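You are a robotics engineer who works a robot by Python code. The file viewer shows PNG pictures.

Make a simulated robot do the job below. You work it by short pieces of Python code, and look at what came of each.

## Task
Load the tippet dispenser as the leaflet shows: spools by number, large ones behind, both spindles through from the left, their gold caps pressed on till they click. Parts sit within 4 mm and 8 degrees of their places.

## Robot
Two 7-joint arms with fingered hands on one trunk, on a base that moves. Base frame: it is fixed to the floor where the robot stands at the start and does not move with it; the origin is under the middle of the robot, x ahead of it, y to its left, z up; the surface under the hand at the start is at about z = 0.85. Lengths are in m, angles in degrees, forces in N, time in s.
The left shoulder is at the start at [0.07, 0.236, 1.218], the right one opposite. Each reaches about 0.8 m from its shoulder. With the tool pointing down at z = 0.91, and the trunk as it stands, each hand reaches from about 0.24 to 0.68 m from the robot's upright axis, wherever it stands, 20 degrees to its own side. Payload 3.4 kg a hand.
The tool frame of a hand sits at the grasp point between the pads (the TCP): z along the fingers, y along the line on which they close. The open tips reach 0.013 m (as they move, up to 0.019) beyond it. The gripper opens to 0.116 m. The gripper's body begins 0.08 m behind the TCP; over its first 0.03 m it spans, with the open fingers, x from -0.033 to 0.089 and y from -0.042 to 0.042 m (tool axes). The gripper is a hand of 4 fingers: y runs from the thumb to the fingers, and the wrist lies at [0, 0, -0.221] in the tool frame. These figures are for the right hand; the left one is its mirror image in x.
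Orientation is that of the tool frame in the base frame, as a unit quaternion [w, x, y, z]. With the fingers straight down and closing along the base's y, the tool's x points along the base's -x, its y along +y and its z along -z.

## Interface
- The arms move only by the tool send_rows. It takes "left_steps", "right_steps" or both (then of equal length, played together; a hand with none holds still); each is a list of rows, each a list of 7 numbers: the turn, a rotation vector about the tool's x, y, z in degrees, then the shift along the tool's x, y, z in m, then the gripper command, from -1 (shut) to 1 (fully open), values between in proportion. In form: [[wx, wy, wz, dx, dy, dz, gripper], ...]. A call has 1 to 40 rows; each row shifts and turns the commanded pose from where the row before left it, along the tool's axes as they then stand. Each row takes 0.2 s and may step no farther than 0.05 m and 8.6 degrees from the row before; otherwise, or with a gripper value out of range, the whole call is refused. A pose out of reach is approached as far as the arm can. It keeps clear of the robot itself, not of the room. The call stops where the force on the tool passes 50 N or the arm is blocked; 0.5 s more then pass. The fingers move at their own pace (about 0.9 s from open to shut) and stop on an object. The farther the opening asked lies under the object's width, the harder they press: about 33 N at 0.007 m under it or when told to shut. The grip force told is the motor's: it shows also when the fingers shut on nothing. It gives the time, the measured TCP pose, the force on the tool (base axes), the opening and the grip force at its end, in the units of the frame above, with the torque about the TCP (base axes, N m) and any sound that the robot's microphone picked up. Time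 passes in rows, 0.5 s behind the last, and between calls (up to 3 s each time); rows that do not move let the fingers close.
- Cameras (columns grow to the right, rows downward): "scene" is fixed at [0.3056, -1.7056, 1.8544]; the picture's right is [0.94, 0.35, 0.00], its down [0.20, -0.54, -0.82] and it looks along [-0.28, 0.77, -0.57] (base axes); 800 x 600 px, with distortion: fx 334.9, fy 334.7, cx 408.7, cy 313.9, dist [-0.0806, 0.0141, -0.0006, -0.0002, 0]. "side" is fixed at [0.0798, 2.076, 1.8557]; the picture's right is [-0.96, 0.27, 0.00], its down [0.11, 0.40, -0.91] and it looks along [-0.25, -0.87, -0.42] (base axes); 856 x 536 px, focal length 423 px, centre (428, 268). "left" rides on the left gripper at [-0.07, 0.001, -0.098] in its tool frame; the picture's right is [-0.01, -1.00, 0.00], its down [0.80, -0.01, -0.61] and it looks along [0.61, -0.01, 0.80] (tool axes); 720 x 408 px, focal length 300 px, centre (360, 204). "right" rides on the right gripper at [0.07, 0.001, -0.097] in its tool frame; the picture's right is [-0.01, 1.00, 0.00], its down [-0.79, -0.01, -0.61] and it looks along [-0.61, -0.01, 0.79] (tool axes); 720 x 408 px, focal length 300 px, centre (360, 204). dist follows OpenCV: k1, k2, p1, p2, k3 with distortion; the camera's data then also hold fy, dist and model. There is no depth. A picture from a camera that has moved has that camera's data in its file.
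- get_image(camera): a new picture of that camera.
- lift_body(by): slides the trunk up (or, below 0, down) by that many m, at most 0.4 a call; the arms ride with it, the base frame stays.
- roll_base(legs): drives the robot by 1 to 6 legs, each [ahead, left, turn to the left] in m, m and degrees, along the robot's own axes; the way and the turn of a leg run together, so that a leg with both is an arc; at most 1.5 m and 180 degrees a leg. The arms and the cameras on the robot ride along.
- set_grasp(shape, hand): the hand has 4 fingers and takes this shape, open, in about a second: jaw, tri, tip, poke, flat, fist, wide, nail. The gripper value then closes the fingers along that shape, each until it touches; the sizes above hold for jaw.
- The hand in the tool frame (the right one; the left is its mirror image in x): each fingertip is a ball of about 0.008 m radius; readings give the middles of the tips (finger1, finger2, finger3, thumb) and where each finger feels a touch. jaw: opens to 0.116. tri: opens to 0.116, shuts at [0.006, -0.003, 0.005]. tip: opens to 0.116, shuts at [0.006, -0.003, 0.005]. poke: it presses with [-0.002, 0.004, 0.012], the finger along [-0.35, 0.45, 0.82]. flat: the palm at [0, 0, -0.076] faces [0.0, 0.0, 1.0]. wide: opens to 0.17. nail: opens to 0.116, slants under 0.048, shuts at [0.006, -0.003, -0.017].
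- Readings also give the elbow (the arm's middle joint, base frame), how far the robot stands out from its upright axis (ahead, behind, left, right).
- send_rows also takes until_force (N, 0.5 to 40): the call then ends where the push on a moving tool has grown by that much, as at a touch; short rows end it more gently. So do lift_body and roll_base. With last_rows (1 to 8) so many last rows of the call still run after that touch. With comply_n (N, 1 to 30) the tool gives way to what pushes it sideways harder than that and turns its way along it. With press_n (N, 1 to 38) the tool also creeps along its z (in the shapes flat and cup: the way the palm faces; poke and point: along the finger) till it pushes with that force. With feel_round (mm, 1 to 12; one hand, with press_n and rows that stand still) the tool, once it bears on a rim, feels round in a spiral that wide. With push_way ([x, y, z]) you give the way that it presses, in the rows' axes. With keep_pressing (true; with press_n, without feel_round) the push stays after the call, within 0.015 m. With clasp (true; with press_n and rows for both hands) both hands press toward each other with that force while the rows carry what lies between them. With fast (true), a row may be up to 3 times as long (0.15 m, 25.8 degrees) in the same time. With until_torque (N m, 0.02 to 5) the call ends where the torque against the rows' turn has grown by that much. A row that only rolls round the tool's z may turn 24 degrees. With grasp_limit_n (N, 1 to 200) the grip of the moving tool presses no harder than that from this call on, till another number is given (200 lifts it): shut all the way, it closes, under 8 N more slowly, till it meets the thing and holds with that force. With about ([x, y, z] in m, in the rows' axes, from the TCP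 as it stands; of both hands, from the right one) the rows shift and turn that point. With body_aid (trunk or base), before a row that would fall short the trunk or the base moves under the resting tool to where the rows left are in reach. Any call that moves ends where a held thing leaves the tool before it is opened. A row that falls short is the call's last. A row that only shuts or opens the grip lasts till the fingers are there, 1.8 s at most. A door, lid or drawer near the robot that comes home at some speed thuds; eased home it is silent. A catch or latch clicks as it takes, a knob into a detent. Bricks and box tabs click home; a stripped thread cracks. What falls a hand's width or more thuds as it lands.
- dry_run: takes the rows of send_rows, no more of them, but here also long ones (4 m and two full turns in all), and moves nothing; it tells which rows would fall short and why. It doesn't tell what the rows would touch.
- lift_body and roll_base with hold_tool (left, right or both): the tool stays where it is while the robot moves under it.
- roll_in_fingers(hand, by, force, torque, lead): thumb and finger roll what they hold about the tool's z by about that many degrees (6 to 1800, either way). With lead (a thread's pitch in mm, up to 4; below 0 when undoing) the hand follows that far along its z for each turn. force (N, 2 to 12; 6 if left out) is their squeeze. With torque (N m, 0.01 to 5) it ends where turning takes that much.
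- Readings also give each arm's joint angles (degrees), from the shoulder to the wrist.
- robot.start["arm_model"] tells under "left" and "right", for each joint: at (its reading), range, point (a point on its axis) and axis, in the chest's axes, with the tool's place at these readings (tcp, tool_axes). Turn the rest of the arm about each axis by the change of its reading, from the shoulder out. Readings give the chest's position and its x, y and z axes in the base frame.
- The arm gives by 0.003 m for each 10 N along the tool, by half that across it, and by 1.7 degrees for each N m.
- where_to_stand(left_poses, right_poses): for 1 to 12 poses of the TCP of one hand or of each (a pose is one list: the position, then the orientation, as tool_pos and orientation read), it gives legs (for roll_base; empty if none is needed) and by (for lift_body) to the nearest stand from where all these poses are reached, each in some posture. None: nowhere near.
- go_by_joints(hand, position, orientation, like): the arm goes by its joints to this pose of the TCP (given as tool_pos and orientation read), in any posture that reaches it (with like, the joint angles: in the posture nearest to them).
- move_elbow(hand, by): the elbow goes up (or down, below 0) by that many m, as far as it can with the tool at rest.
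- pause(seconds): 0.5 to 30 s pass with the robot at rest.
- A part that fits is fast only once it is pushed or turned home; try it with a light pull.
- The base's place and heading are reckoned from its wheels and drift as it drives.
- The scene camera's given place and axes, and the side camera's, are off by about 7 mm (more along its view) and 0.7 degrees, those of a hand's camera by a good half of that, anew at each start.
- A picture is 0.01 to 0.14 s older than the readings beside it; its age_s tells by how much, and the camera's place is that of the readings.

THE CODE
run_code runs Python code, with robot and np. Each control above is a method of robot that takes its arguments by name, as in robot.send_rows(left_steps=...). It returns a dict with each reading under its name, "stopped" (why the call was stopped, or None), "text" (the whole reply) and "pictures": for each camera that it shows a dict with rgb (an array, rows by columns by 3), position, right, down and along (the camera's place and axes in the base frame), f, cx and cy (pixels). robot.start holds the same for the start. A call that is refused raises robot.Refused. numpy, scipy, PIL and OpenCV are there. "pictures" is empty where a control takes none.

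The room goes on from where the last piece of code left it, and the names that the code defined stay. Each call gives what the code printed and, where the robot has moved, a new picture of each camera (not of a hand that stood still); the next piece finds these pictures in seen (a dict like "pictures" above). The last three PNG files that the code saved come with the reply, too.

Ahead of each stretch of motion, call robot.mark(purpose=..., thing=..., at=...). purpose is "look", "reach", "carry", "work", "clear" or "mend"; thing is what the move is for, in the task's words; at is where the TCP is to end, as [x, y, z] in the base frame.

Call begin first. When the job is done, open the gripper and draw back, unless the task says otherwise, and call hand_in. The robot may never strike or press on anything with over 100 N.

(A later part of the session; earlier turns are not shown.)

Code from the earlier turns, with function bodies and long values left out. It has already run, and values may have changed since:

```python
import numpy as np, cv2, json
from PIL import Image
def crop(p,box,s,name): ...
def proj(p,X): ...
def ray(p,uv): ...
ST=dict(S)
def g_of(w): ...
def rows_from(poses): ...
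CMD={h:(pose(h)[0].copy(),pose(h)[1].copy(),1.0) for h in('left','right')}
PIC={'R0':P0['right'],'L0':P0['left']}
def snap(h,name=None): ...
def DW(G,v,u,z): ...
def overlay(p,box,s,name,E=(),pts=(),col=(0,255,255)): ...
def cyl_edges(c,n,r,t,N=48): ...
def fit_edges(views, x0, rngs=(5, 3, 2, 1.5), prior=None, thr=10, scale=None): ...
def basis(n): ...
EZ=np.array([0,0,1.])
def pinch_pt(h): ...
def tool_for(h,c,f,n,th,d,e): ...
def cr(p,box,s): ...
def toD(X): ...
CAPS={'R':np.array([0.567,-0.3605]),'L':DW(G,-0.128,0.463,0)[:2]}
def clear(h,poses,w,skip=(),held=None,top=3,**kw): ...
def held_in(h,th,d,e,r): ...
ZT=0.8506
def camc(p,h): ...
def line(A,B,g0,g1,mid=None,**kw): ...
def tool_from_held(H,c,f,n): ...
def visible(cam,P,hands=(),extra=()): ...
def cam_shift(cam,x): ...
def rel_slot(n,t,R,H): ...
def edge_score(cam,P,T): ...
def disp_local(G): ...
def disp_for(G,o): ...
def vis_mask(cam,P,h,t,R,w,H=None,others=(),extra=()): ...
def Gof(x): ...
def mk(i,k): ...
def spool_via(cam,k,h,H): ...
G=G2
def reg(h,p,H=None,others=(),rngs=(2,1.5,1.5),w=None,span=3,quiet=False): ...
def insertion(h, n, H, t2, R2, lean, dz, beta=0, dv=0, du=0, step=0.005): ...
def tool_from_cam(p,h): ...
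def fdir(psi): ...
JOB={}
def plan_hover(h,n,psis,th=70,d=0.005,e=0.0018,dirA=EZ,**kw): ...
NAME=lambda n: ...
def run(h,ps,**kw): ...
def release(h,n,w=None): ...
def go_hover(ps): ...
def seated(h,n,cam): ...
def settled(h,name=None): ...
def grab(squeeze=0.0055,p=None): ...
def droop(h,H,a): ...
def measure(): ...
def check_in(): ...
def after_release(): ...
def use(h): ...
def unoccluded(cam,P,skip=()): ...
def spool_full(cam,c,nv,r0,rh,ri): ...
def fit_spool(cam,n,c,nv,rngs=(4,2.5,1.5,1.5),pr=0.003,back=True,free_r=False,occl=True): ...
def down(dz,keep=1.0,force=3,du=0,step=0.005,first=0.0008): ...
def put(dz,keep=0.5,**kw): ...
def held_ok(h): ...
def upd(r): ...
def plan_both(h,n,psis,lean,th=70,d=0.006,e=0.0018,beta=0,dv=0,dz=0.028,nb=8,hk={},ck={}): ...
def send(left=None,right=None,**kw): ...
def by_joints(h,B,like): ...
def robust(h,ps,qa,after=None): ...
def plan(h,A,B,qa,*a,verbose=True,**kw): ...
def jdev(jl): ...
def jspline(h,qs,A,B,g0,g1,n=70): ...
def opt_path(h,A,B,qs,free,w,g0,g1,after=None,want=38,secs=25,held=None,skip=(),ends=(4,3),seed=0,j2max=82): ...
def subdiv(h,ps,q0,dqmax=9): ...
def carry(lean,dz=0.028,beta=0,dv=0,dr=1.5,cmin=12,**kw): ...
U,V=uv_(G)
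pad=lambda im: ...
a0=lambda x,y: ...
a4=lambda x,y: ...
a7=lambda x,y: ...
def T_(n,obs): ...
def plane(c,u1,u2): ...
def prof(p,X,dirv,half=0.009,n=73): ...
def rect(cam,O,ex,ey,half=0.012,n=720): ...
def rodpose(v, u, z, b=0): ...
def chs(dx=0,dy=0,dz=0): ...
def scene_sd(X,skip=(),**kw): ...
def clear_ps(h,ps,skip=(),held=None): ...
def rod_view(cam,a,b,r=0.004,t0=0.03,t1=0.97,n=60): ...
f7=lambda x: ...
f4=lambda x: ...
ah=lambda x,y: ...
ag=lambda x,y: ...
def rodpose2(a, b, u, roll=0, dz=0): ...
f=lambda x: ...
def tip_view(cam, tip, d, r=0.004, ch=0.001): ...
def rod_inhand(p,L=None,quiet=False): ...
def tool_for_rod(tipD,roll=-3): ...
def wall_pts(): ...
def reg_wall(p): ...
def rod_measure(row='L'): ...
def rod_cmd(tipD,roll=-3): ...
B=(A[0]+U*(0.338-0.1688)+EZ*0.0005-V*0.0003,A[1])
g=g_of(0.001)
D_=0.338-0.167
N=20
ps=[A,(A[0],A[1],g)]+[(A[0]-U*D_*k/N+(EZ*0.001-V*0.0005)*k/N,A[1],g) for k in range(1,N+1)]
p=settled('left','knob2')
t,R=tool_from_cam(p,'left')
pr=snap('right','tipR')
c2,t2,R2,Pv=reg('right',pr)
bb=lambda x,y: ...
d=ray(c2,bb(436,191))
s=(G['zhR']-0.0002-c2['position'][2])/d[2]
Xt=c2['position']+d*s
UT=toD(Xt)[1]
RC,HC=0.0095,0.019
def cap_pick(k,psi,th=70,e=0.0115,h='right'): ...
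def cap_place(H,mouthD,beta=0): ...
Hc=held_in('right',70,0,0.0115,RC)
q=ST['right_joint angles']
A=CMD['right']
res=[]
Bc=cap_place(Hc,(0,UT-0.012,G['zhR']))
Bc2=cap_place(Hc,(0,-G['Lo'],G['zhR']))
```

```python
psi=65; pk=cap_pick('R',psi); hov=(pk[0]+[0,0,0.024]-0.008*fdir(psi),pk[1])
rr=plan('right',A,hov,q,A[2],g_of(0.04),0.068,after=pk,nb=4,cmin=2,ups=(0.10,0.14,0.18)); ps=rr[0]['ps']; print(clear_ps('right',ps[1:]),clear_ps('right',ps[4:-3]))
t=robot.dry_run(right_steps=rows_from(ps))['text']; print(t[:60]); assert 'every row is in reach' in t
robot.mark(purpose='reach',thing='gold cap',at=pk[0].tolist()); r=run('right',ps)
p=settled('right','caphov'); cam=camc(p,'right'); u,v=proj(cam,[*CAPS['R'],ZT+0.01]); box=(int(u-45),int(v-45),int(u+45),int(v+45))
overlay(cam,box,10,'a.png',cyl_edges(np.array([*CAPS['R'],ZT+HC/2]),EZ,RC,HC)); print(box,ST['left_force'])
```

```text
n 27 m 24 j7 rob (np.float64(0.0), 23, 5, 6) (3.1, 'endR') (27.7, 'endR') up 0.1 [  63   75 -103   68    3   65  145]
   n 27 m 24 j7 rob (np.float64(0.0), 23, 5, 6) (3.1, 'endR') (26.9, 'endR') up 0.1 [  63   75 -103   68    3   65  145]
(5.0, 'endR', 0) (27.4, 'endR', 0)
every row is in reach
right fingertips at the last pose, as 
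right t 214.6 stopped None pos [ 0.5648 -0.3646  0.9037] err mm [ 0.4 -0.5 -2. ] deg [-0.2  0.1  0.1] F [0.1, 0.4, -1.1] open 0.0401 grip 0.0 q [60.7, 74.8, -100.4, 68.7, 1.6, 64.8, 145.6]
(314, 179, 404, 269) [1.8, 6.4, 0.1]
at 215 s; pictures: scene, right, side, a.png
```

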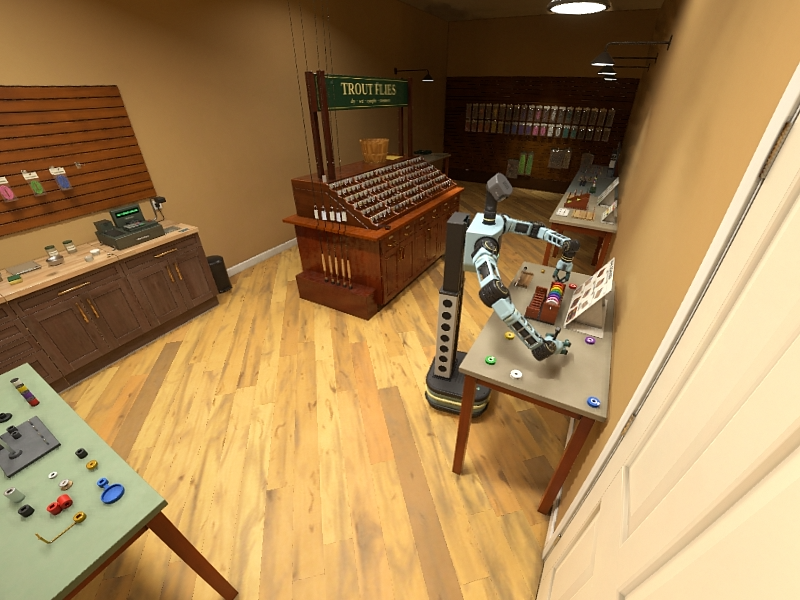

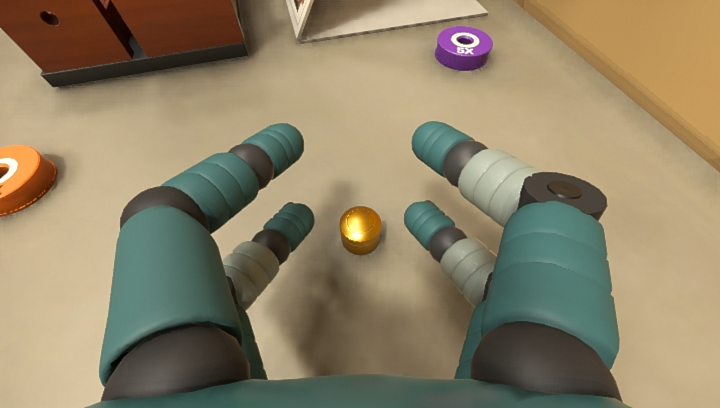

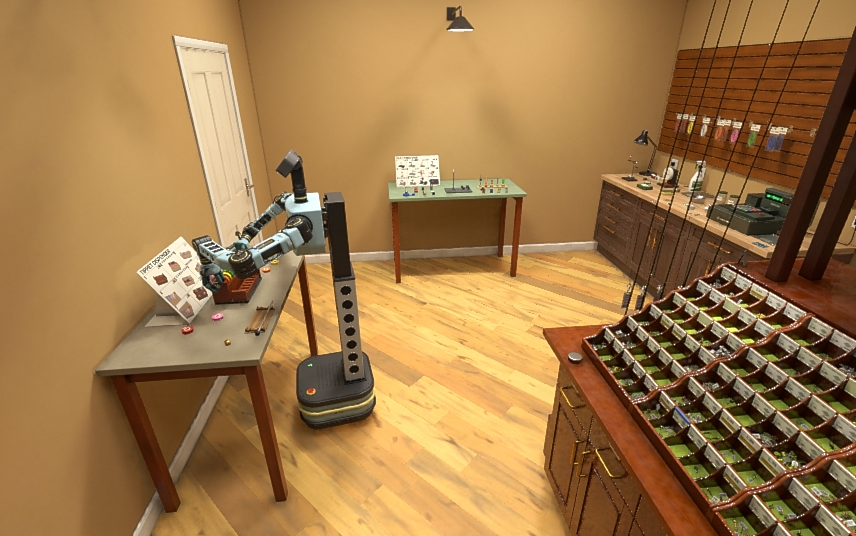

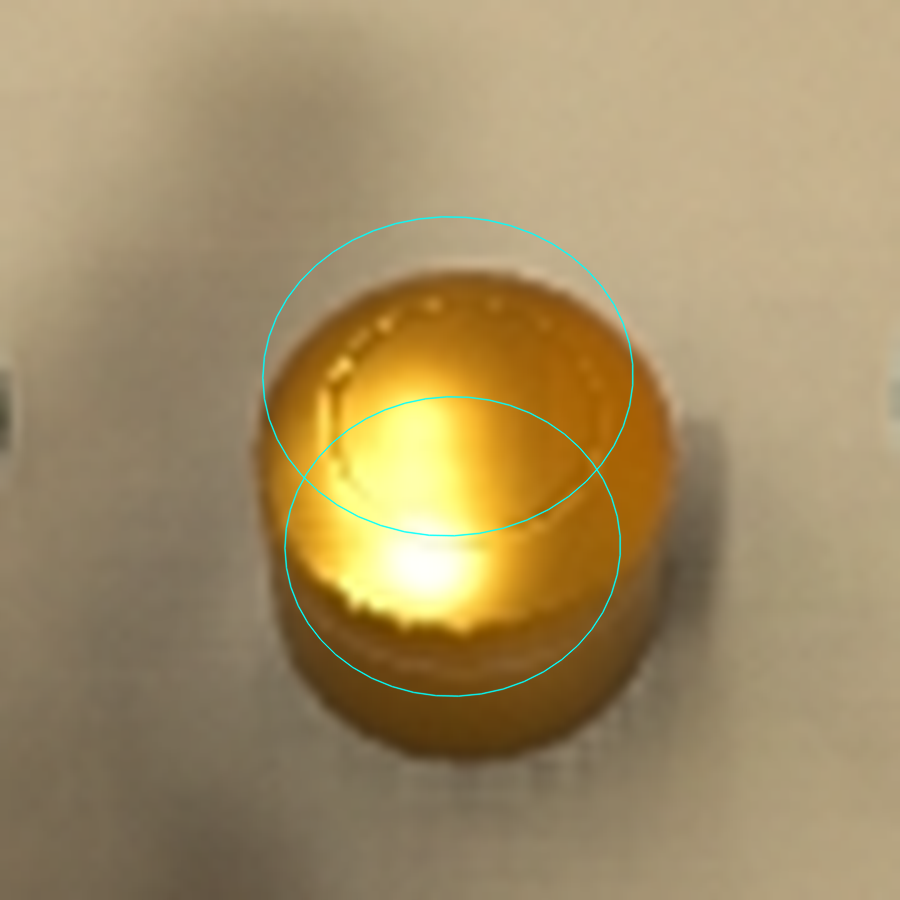

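```python
def cap_view(cam,m,n,r,hc,top=True):
    # m: centre of the mouth, n: toward the dome
    a,b=basis(n); th=np.linspace(0,2*np.pi,60,endpoint=False); rad=np.outer(np.cos(th),a)+np.outer(np.sin(th),b); tan=np.cross(n,rad)
    bot=m+r*rad; tp=bot+n*hc; fac=((cam['position']-bot)*rad).sum(1)/np.linalg.norm(cam['position']-m)
    w=cam['position']-m; w=w-n*(w@n); D=np.linalg.norm(w); w/=D; s=np.cross(n,w); k=r/D; z=np.linspace(0.15,0.85,8)[:,None]*hc*n
    sides=np.vstack([m+z+r*(k*w+sg*np.sqrt(1-k*k)*s) for sg in(-1,1)])
    return cam,np.vstack([tp,bot,sides]),np.vstack([tan,tan,np.tile(n,(16,1))]),np.r_[np.full(60,top)|(fac<0),fac>0.1,np.ones(16,bool)]
cg=camc(PIC['grip'],'right')
f=lambda x: cap_view(cam,np.r_[x[:2],ZT],EZ,x[2],x[3])
x,e,N,_=fit_edges([f],[*(np.array(CAPS['R'])-0.0025*fdir(psi)[:2]+0.001*np.cross(fdir(psi),EZ)[:2]),0.0106,0.017],rngs=(4,3,2,1.5),thr=8); print(x,e,N)
im1=overlay(cam,box,8,None,cyl_edges(np.r_[x[:2],ZT+x[3]/2],EZ,x[2],x[3]),[np.r_[x[:2],ZT+z] for z in(0.018,0.020,0.022)])
f2=lambda y: cap_view(cg,np.r_[y[:2],ZT],EZ,y[2],y[3],False)
y,e,N,_=fit_edges([f2],x,rngs=(4,3,2,1.5),thr=8); print(y,e,N)
im2=overlay(cg,(40,0,130,90),8,None,cyl_edges(np.r_[y[:2],ZT+y[3]/2],EZ,y[2],y[3]),[np.r_[y[:2],ZT+z] for z in(0.018,0.020,0.022)])
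Image.fromarray(np.hstack([im1,im2])).save('a.png')
```

```text
[ 0.5665 -0.3615  0.0106  0.0166] 0.17415317887820075 99
[ 0.5672 -0.3587  0.0107  0.0163] 0.10748693195524245 71
at 215 s; pictures: a.png
```

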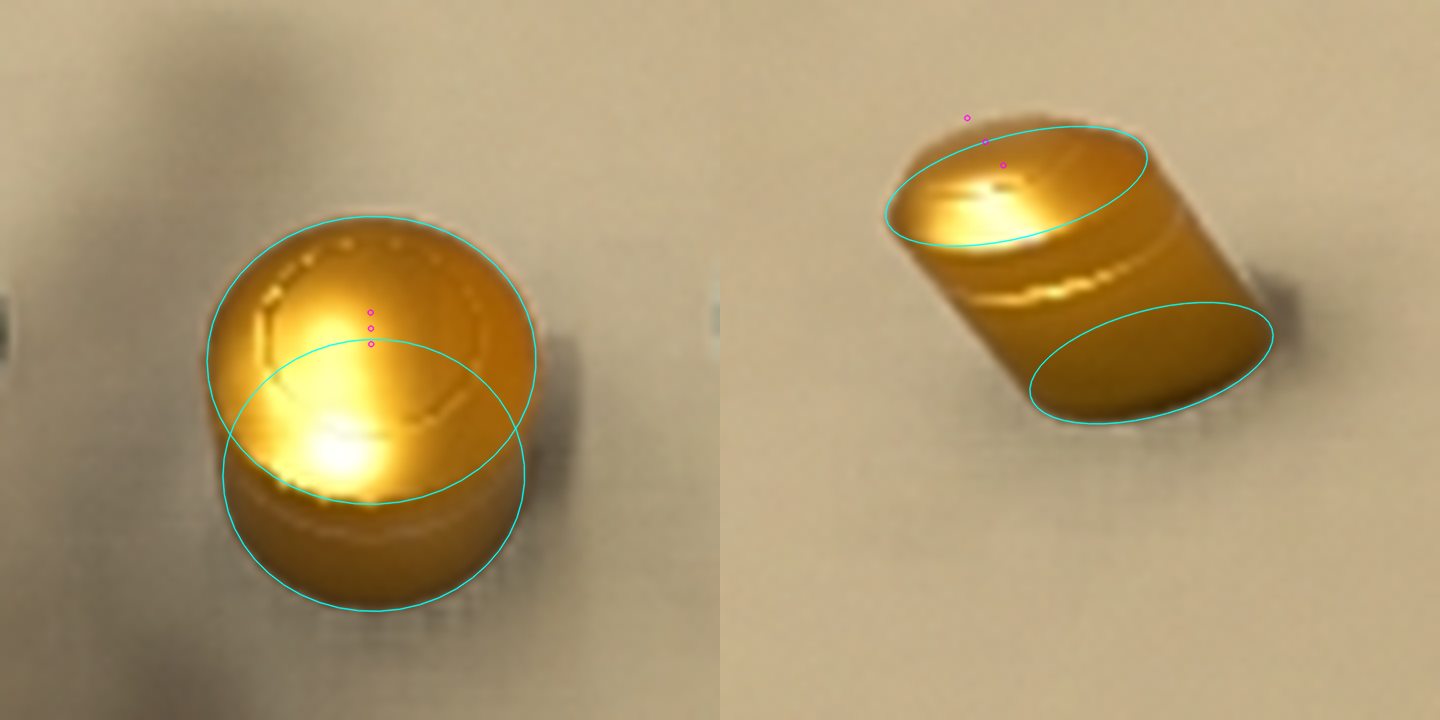

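```python
RC,HC=0.0106,0.0165; CAPS['R']=tuple(x[:2]); t,R=tool_from_cam(p,'right'); err=t-CMD['right'][0]; print(np.round(err*1e3,1))
def cap_inhand(p,H,h='right',name='a.png'):
    cam=camc(p,h); t,R=tool_from_cam(p,h); m0,n0=H[0],H[1]; a=np.cross([0,1,0],n0); a/=np.linalg.norm(a)
    def mn(x):
        n=n0+a*x[3]+np.array([0,1.,0])*x[4]; return x[:3],n/np.linalg.norm(n)
    def v(x):
        m,n=mn(x); c=cap_view(cam,t+R@m,R@n,RC,HC); Pt=(c[1]-t)@R; ok=c[3]&~((np.abs(Pt[:,1])>RC*0.8)&(np.arange(len(Pt))>=60)); return c[0],c[1],c[2],ok
    x0=np.r_[m0,0,0]; x,e,N,_=fit_edges([v],x0,rngs=(5,3,2,1.5),thr=8,prior=lambda y:np.r_[(y[:3]-m0)/0.002,y[3:]/0.08]*0.5,scale=[1e-3]*3+[0.03]*2)
    m,n=mn(x); th=np.degrees(np.arctan2(abs(n[0]),-n[2])); f=np.array([0,0,1.])-n*n[2]; f/=np.linalg.norm(f); o=m-pinch_pt(h)
    print('cap in hand: th %.1f side %.1f d %.1f e %.1f y %.1f fit %.2f/%d'%(th,np.degrees(n[1]),o@f*1e3,-o@n*1e3,o[1]*1e3,e,N))
    if name: overlay(cam,(300,150,420,270),8,name,cyl_edges(t+R@(m+n*HC/2),R@n,RC,HC))
    return m,n,RC
pk=cap_pick('R',psi,70,0.011); pk=(pk[0]-0.5*err,pk[1]); g=CMD['right'][2]
ps=line(CMD['right'],pk,g,g,mid=pk[0]+[0,0,0.012])+[(pk[0],pk[1],g)]
robot.mark(purpose='reach',thing='gold cap',at=pk[0].tolist()); r=run('right',ps)
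p=settled('right','capnear'); Hc=cap_inhand(p,held_in('right',70,0,0.011,RC))
```

```text
[-0.8 -1.6 -1.6]
right t 215.5 stopped None pos [ 0.5694 -0.3594  0.8805] err mm [ 1.8 -0.3 -1.5] deg [-0.   0.1  0.1] F [0.2, 0.7, -0.3] open 0.0401 grip 0.1 q [59.8, 70.5, -103.5, 64.3, 5.4, 65.2, 141.8]
cap in hand: th 71.0 side 0.1 d 0.6 e 11.5 y 0.5 fit 0.11/78
at 216 s; pictures: scene, right, side, a.png
```

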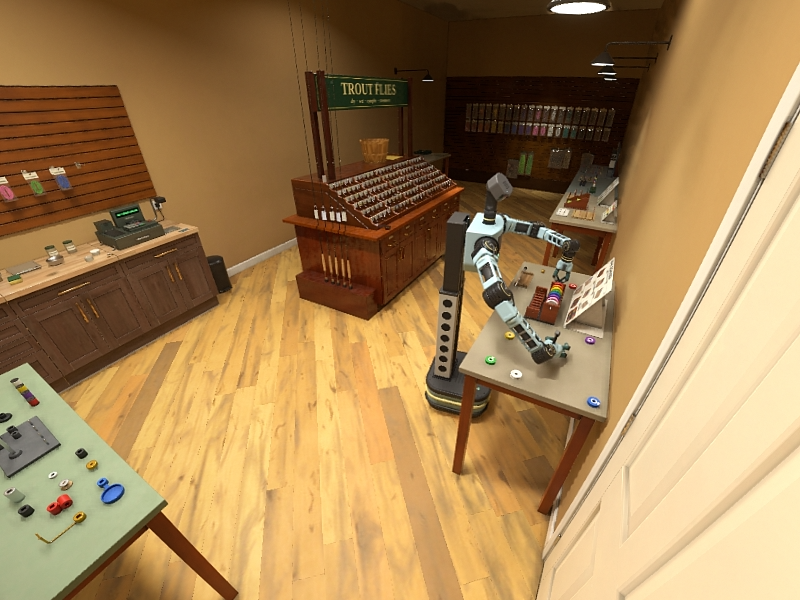

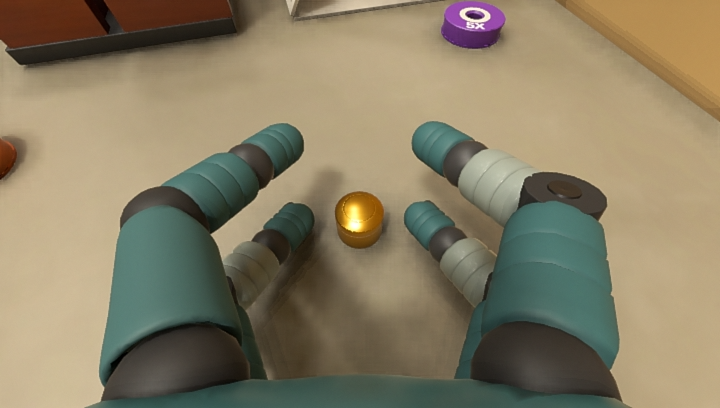

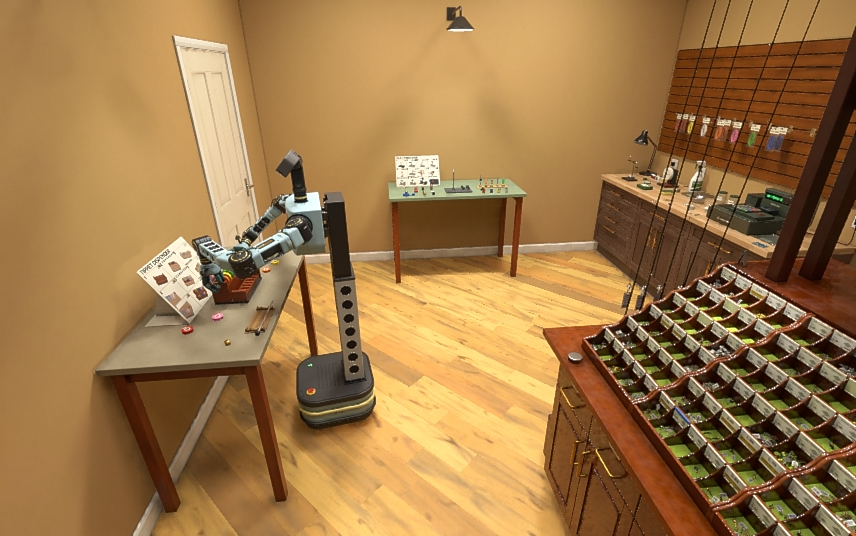

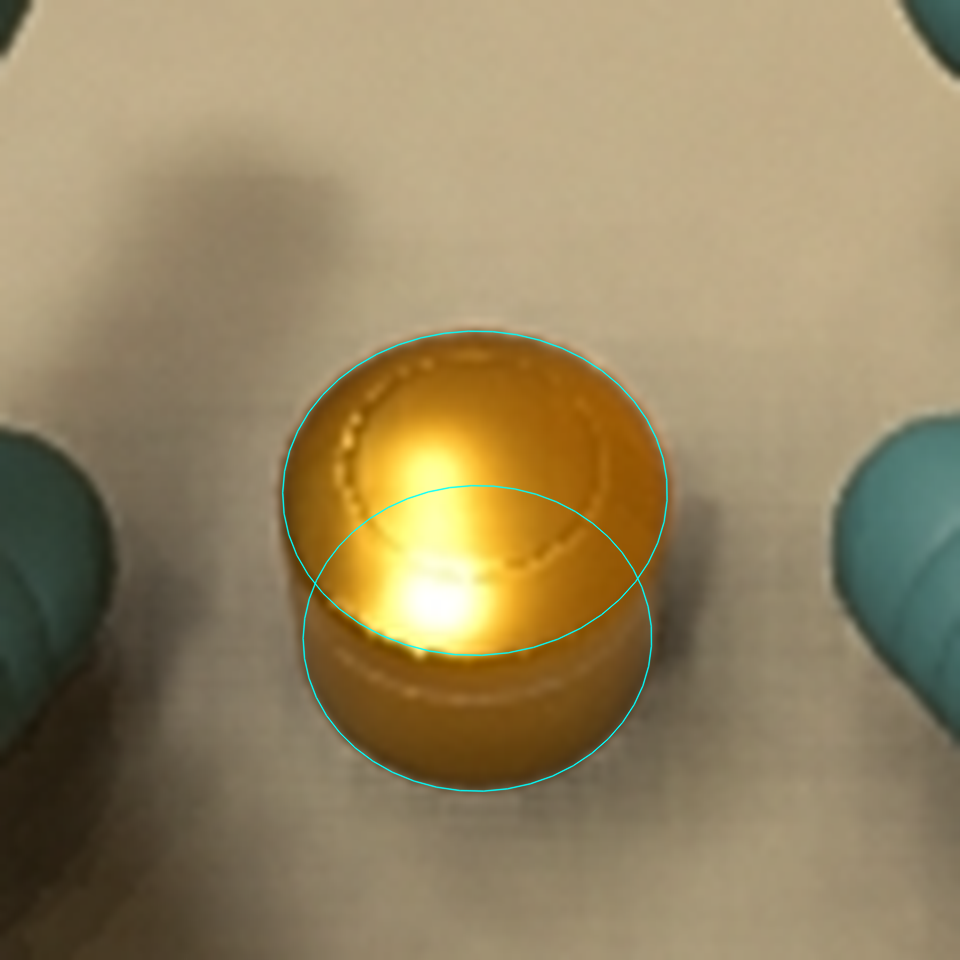

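```python
A=CMD['right']; r=send(right=[A,(A[0],A[1],g_of(0.012))]); print(ST['right_fingertips'])
p=settled('right','capgrip'); Hc=cap_inhand(p,Hc)
```

```text
right t 216.7 stopped None pos [ 0.5695 -0.3593  0.8804] err mm [ 1.9 -0.2 -1.6] deg [-0.2  0.1  0.2] F [0.3, -0.6, -0.4] open 0.0157 grip 19.7 q [59.9, 70.6, -103.5, 64.4, 5.3, 65.1, 141.8]
   > right_touch: [-, [-0.0178, 0.0108, 0.0039], [-0.0188, -0.0108, 0.0039], -]
[[0.019, 0.0049, -0.001], [-0.0193, 0.0159, 0.0047], [-0.02, -0.0161, 0.0039], [0.0189, -0.0064, 0.0]]
cap in hand: th 71.4 side -1.4 d 0.3 e 11.6 y 0.7 fit 0.11/72
at 217 s; pictures: scene, right, side, a.png
```

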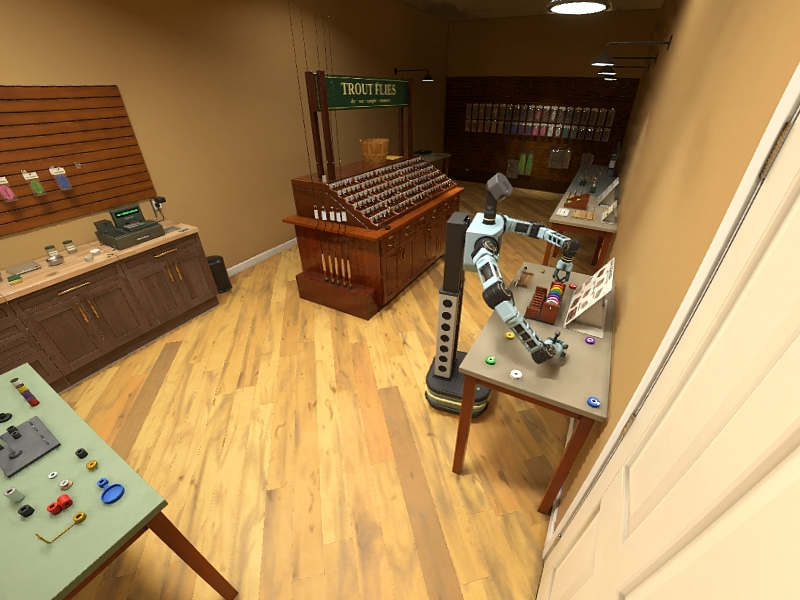

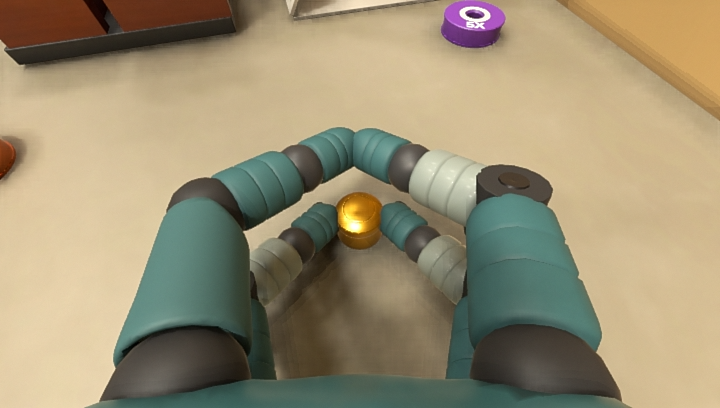

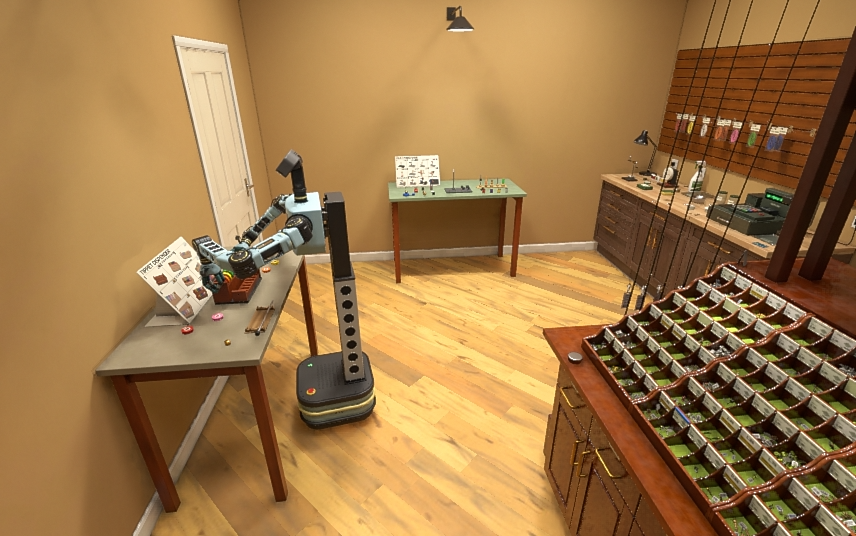

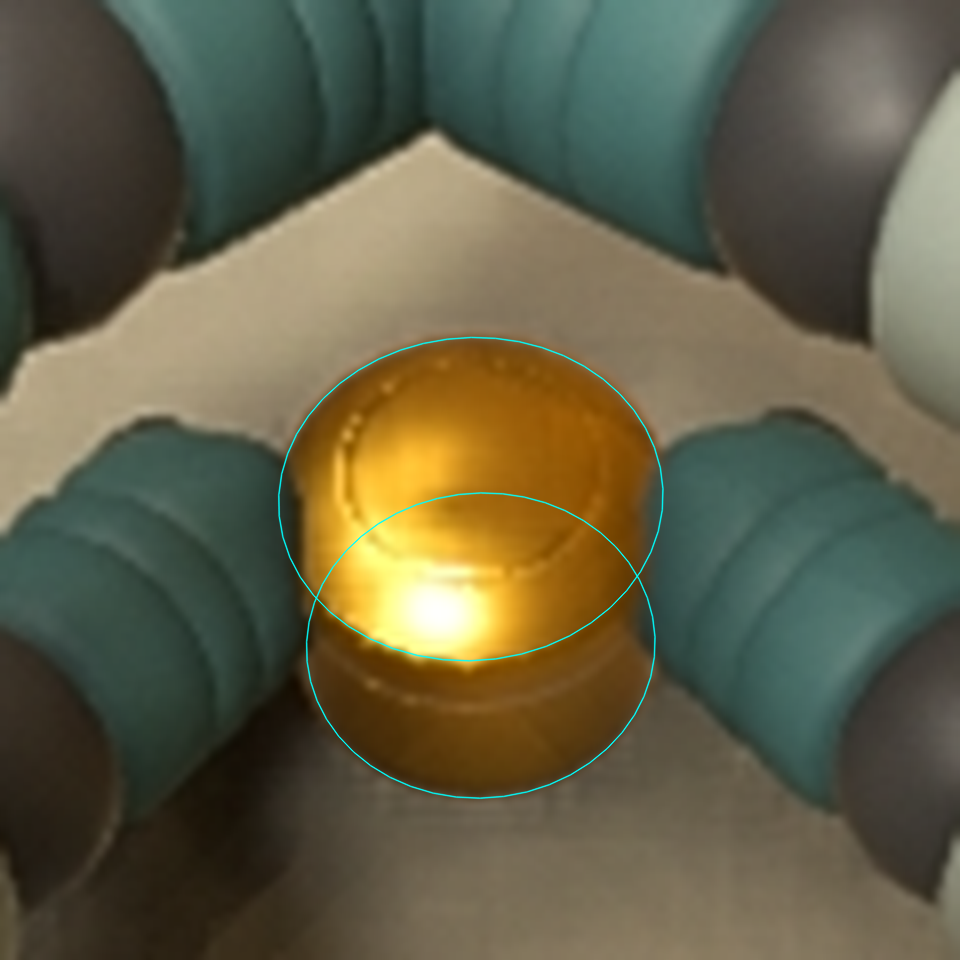

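```python
def cap_measure(row='L'):
    global Hc
    p=settled('right','cappre'); Hc=cap_inhand(p,Hc,name=None); m,n,_=Hc
    c2,t2,R2,Pv=reg('right',p,(m+n*0.01,n,0.016),w=0.006); v0,z0=(0,G['zhR']) if row=='L' else (G['vF'],G['zhF'])
    JOB.update(t2=t2,R2=R2); nw=-(R2@n); t,_=tool_from_cam(p,'right')
    print('mouth vs hole (v,u,z) mm',np.round((toD(t2+R2@m)-[v0,-G['Lo'],z0])*1e3,1),'yaw,pitch',np.round(np.degrees([nw@V,nw[2]]),1),'true-aim',np.round((toD(t2)-toD(CMD['right'][0]))*1e3,1))
    overlay(c2,(270,140,470,330),5,'a.png',cyl_edges(t2+R2@(m+n*HC/2),R2@n,RC,HC)+cyl_edges(DW(G,v0,-G['Lo'],z0),U,0.0043,0)+cyl_edges(DW(G,v0,UT,z0),U,0.002,0),Pv)
A=CMD['right']; q=ST['right_joint angles']; Bc=cap_place(Hc,(0,UT-0.009,G['zhR'])); Bc2=cap_place(Hc,(0,-G['Lo'],G['zhR']))
rr=plan('right',A,Bc,q,A[2],A[2],0.014,skip=('capR',),after=Bc2,nb=3,cmin=6,ups=((0.08,0.07),(0.10,0.09)),dirB=-U*0.9+EZ*0.2); ps=rr[0]['ps']
print([np.round(toD(x[0]+x[1]@Hc[0]),3) for x in ps[::3]])
t=robot.dry_run(right_steps=rows_from(ps))['text']; assert 'every row is in reach' in t
robot.mark(purpose='carry',thing='gold cap',at=Bc2[0].tolist()); r=run('right',ps); cap_measure()
```

```text
n 27 m 25 j4 rob (np.float64(0.0), 25, 5, 10) (9.3, 'table') (47.1, 'table') up (0.08, 0.07) [ 82  70 -93 119 -87  66  58]
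   n 27 m 25 j4 rob (np.float64(0.0), 25, 5, 11) (9.3, 'table') (47.3, 'table') up (0.08, 0.07) [ 82  70 -93 119 -87  67  58]
[array([ 0.085, -0.332,  0.851]), array([ 0.082, -0.326,  0.888]), array([ 0.08 , -0.313,  0.906]), array([ 0.077, -0.297,  0.921]), array([ 0.07 , -0.277,  0.933]), array([ 0.06 , -0.255,  0.944]), array([ 0.046, -0.232,  0.952]), array([ 0.028, -0.209,  0.957]), array([ 0.009, -0.183,  0.956]), array([-0.   , -0.154,  0.951])]
right t 222.6 stopped None pos [ 0.5092 -0.2023  0.9489] err mm [ 0.7 -0.4 -0.7] deg [0.2 0.  0. ] F [-0.7, -1.0, -0.3] open 0.0152 grip 15.3 q [87.4, 70.0, -97.7, 119.2, -85.5, 65.8, 57.8]
   > right_touch: [-, [-0.0187, 0.0101, 0.0043], [-0.0188, -0.0113, 0.0044], -]
cap in hand: th 67.7 side -3.0 d -0.6 e 8.6 y 0.8 fit 0.15/62
reg shift(v,u,z) mm [-0.3  0.3 -0.3] turn [0.09 0.02 0.07] fit 0.15/57
mouth vs hole (v,u,z) mm [  0.3 -25.4   0.2] yaw,pitch [-1.8 -3.6] true-aim [ 0.5 -0.6 -0.2]
at 223 s; pictures: scene, right, side, a.png
```

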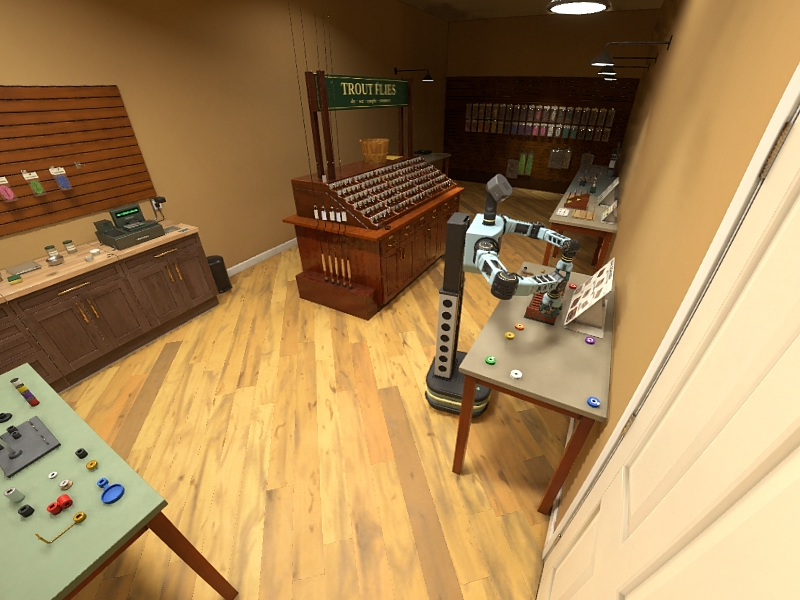

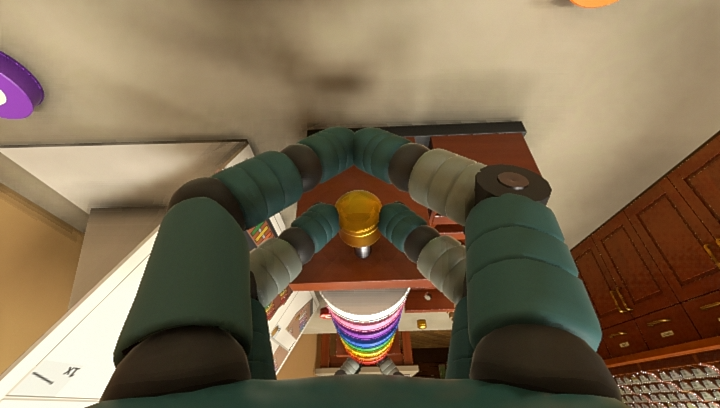

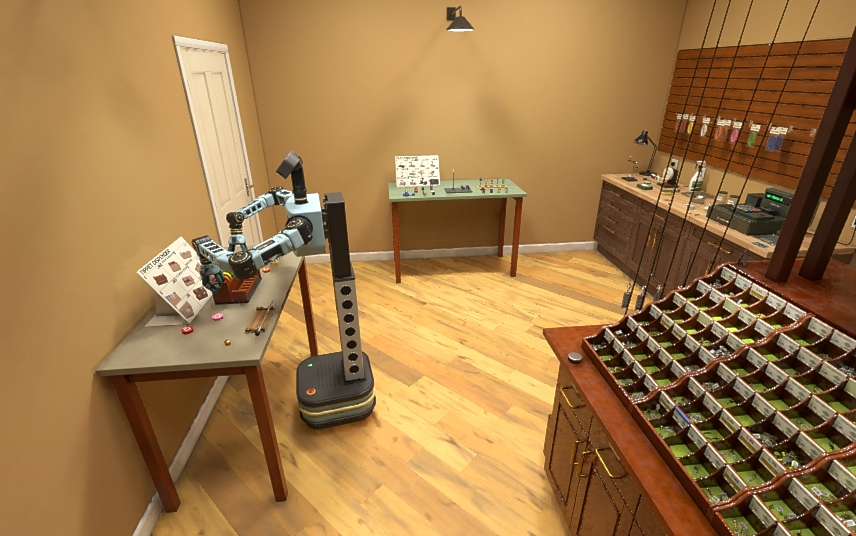

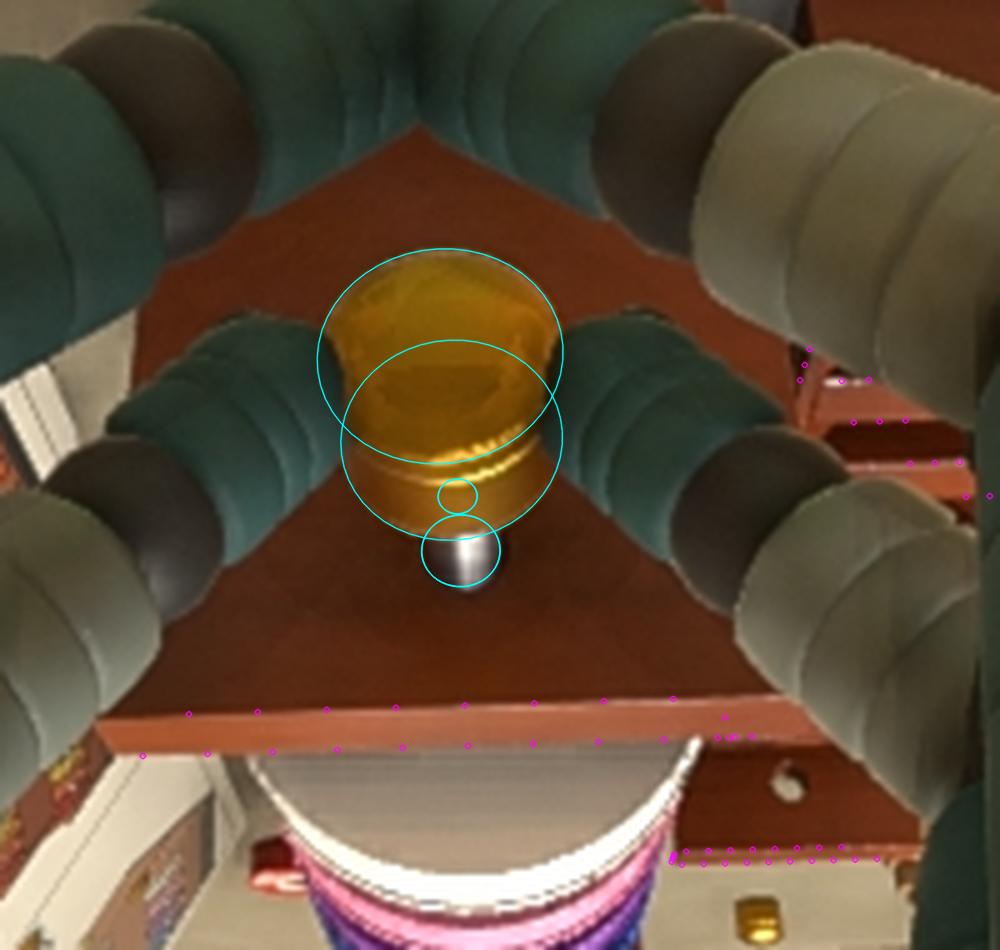

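```python
p=PIC['cappre']; pg=PIC['capgrip']
Image.fromarray(np.hstack([cr(pg,(320,175,400,265),9),cr(p,(320,175,400,265),9)])).save('b.png')
def cap_inhand(p,H,h='right',name='a.png',sd=(0.0007,0.03)):
    cam=camc(p,h); t,R=tool_from_cam(p,h); m0,n0=H[0],H[1]; a=np.cross([0,1,0],n0); a/=np.linalg.norm(a)
    def mn(x):
        n=n0+a*x[3]+np.array([0,1.,0])*x[4]; n/=np.linalg.norm(n); return x[:3]+(n0-n)*0.011,n
    def v(x):
        m,n=mn(x); c=cap_view(cam,t+R@m,R@n,RC,HC); Pt=(c[1]-t)@R; ok=c[3]&~(np.abs(Pt[:,1])>RC*0.8); ok[:60]&=((cam['position']-c[1][:60])*(c[1][:60]-t-R@(m+n*HC))).sum(1)<0; return c[0],c[1],c[2],ok
    x0=np.r_[m0,0,0]; x,e,N,_=fit_edges([v],x0,rngs=(5,3,2,1.5),thr=8,prior=lambda y:np.r_[(y[:3]-m0)/sd[0],y[3:]/sd[1]]*0.5,scale=[1e-3]*3+[0.03]*2)
    m,n=mn(x); th=np.degrees(np.arctan2(abs(n[0]),-n[2])); f=np.array([0,0,1.])-n*n[2]; f/=np.linalg.norm(f); o=m-pinch_pt(h)
    print('cap in hand: th %.1f side %.1f d %.1f e %.1f y %.1f fit %.2f/%d'%(th,np.degrees(n[1]),o@f*1e3,-o@n*1e3,o[1]*1e3,e,N))
    if name: overlay(cam,(300,150,420,270),8,name,cyl_edges(t+R@(m+n*HC/2),R@n,RC,HC))
    return m,n,RC
H0=held_in('right',71,0.0005,0.0115,RC)
Hg=cap_inhand(pg,H0,name=None); Hc=Hg; cap_measure()
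```

```text
cap in hand: th 71.1 side -1.6 d 0.2 e 11.6 y 0.7 fit 0.08/36
cap in hand: th 71.6 side -2.4 d 0.5 e 10.1 y 0.7 fit 0.13/36
reg shift(v,u,z) mm [-0.8  0.2 -0.2] turn [0.08 0.03 0.01] fit 0.15/57
mouth vs hole (v,u,z) mm [ -0.1 -24.   -0.2] yaw,pitch [-1.1  0.3] true-aim [-0.  -0.8 -0.1]
at 223 s; pictures: b.png, a.png
```

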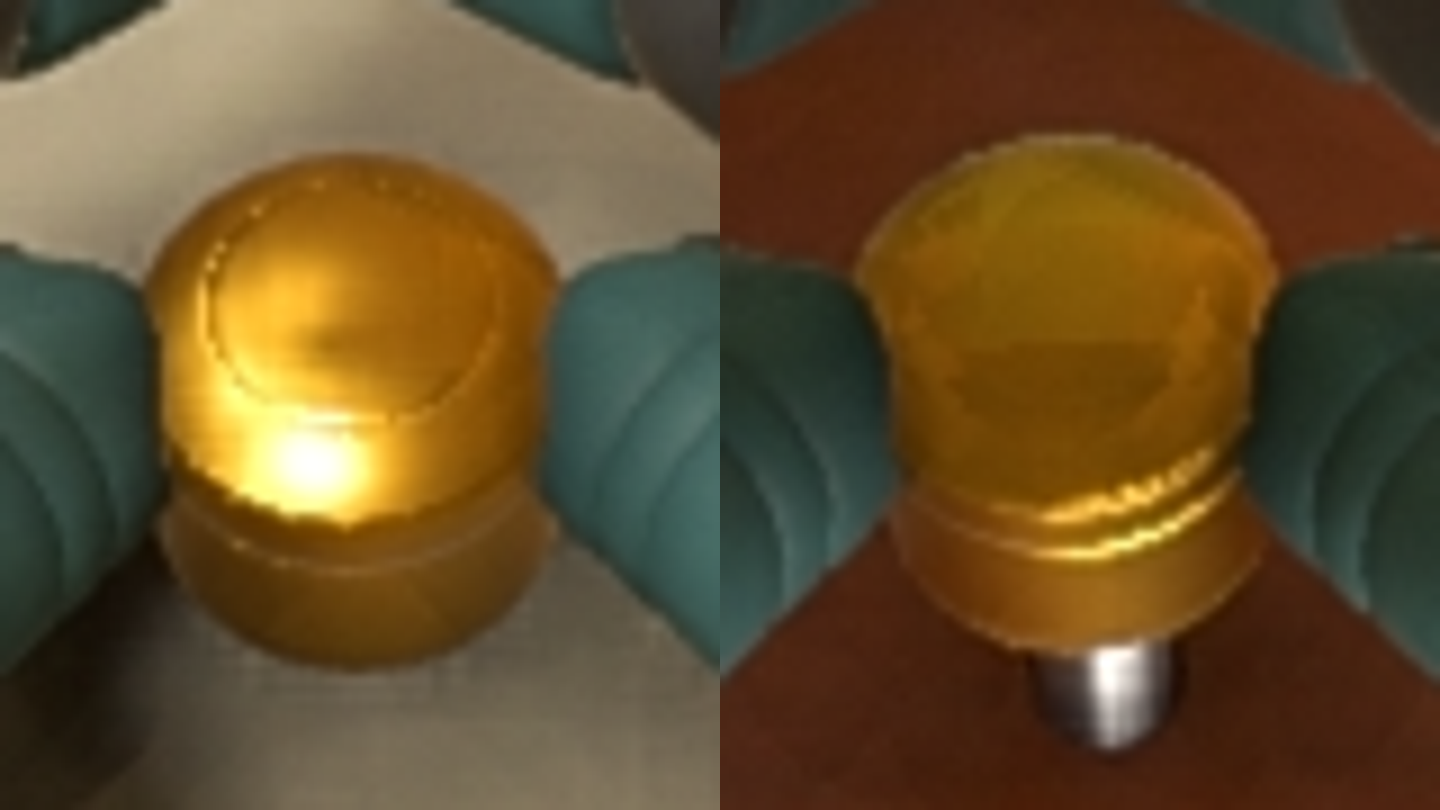

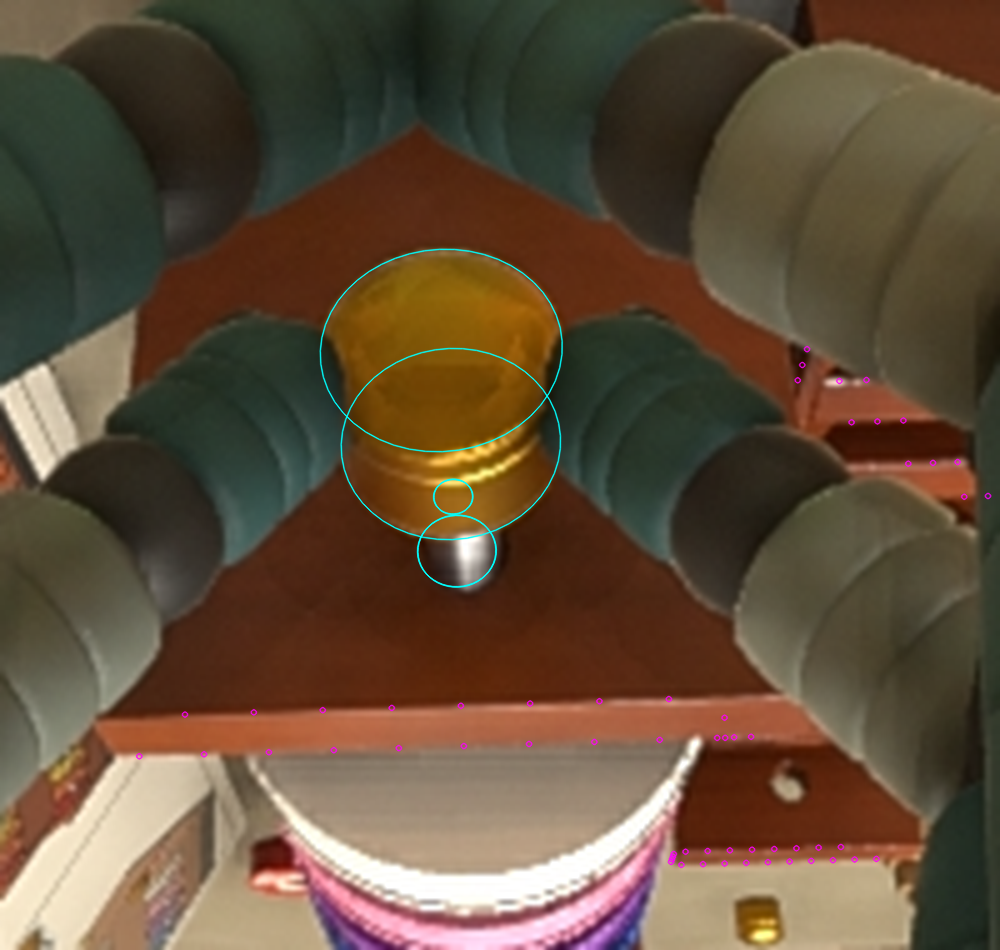

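```python
A=CMD['right']; P0=A[0]-V*0.0008
ps=[A]+[(P0+U*s,A[1],A[2]) for s in(0.005,0.009,0.012,0.015,0.018,0.020,0.022,0.024,0.026,0.028)]
robot.mark(purpose='work',thing='gold cap',at=(P0+U*0.024).tolist()); r=send(right=ps,until_force=12); print(r['text'][:400]); print('left',ST['left_force'],ST['left_tool_pos'],ST['right_fingertips'])
cap_measure()
```

```text
right t 225.1 stopped None pos [ 0.512  -0.1782  0.9496] err mm [-0.4 -4.  -0. ] deg [ 0.2  0.  -0.2] F [-1.9, -8.7, 4.5] open 0.0154 grip 16.8 q [87.6, 65.4, -98.5, 118.5, -86.8, 64.5, 62.0]
   > right_touch: [-, [-0.018, 0.01, 0.0036], [-0.0167, -0.0113, 0.0047], -]
   > heard: snap
clock: 225.1
left_tool_pos: [0.5666, 0.1487, 0.9563]
left_orientation: [-0.011, -0.646, 0.763, 0.026]
left_force: [1.3, 8.7, -0.4]
left_torque: [-0.01, 0.0, -0.02]
left_opening: 0.0001
left_grip_force: 32.9
left_shape: jaw
left_fingertips: [[-0.0185, 0.006, 0.0045], [0.0186, 0.0046, 0.0031], [0.0188, -0.0038, 0.0045], [-0.0192, -0.0031, 0.003]]
left_joint angles: [72.9, 37.3, -75.7, 96.1, -101.7, 
left [1.3, 8.7, -0.4] [0.5666, 0.1487, 0.9563] [[0.0192, 0.004, -0.0001], [-0.0192, 0.0145, 0.0034], [-0.019, -0.0148, 0.0034], [0.0192, -0.0074, 0.0018]]
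cap in hand: th 72.1 side -1.2 d 0.2 e 5.5 y 0.6 fit 0.10/36
reg shift(v,u,z) mm [ 0.6 -0.1 -0.7] turn [ 0.08 -0.01 -0.  ] fit 0.14/38
mouth vs hole (v,u,z) mm [ 0.3 -3.3  0.9] yaw,pitch [0.1 1. ] true-aim [ 1.2 -3.5  0.5]
at 225 s; pictures: scene, right, side, a.png
```

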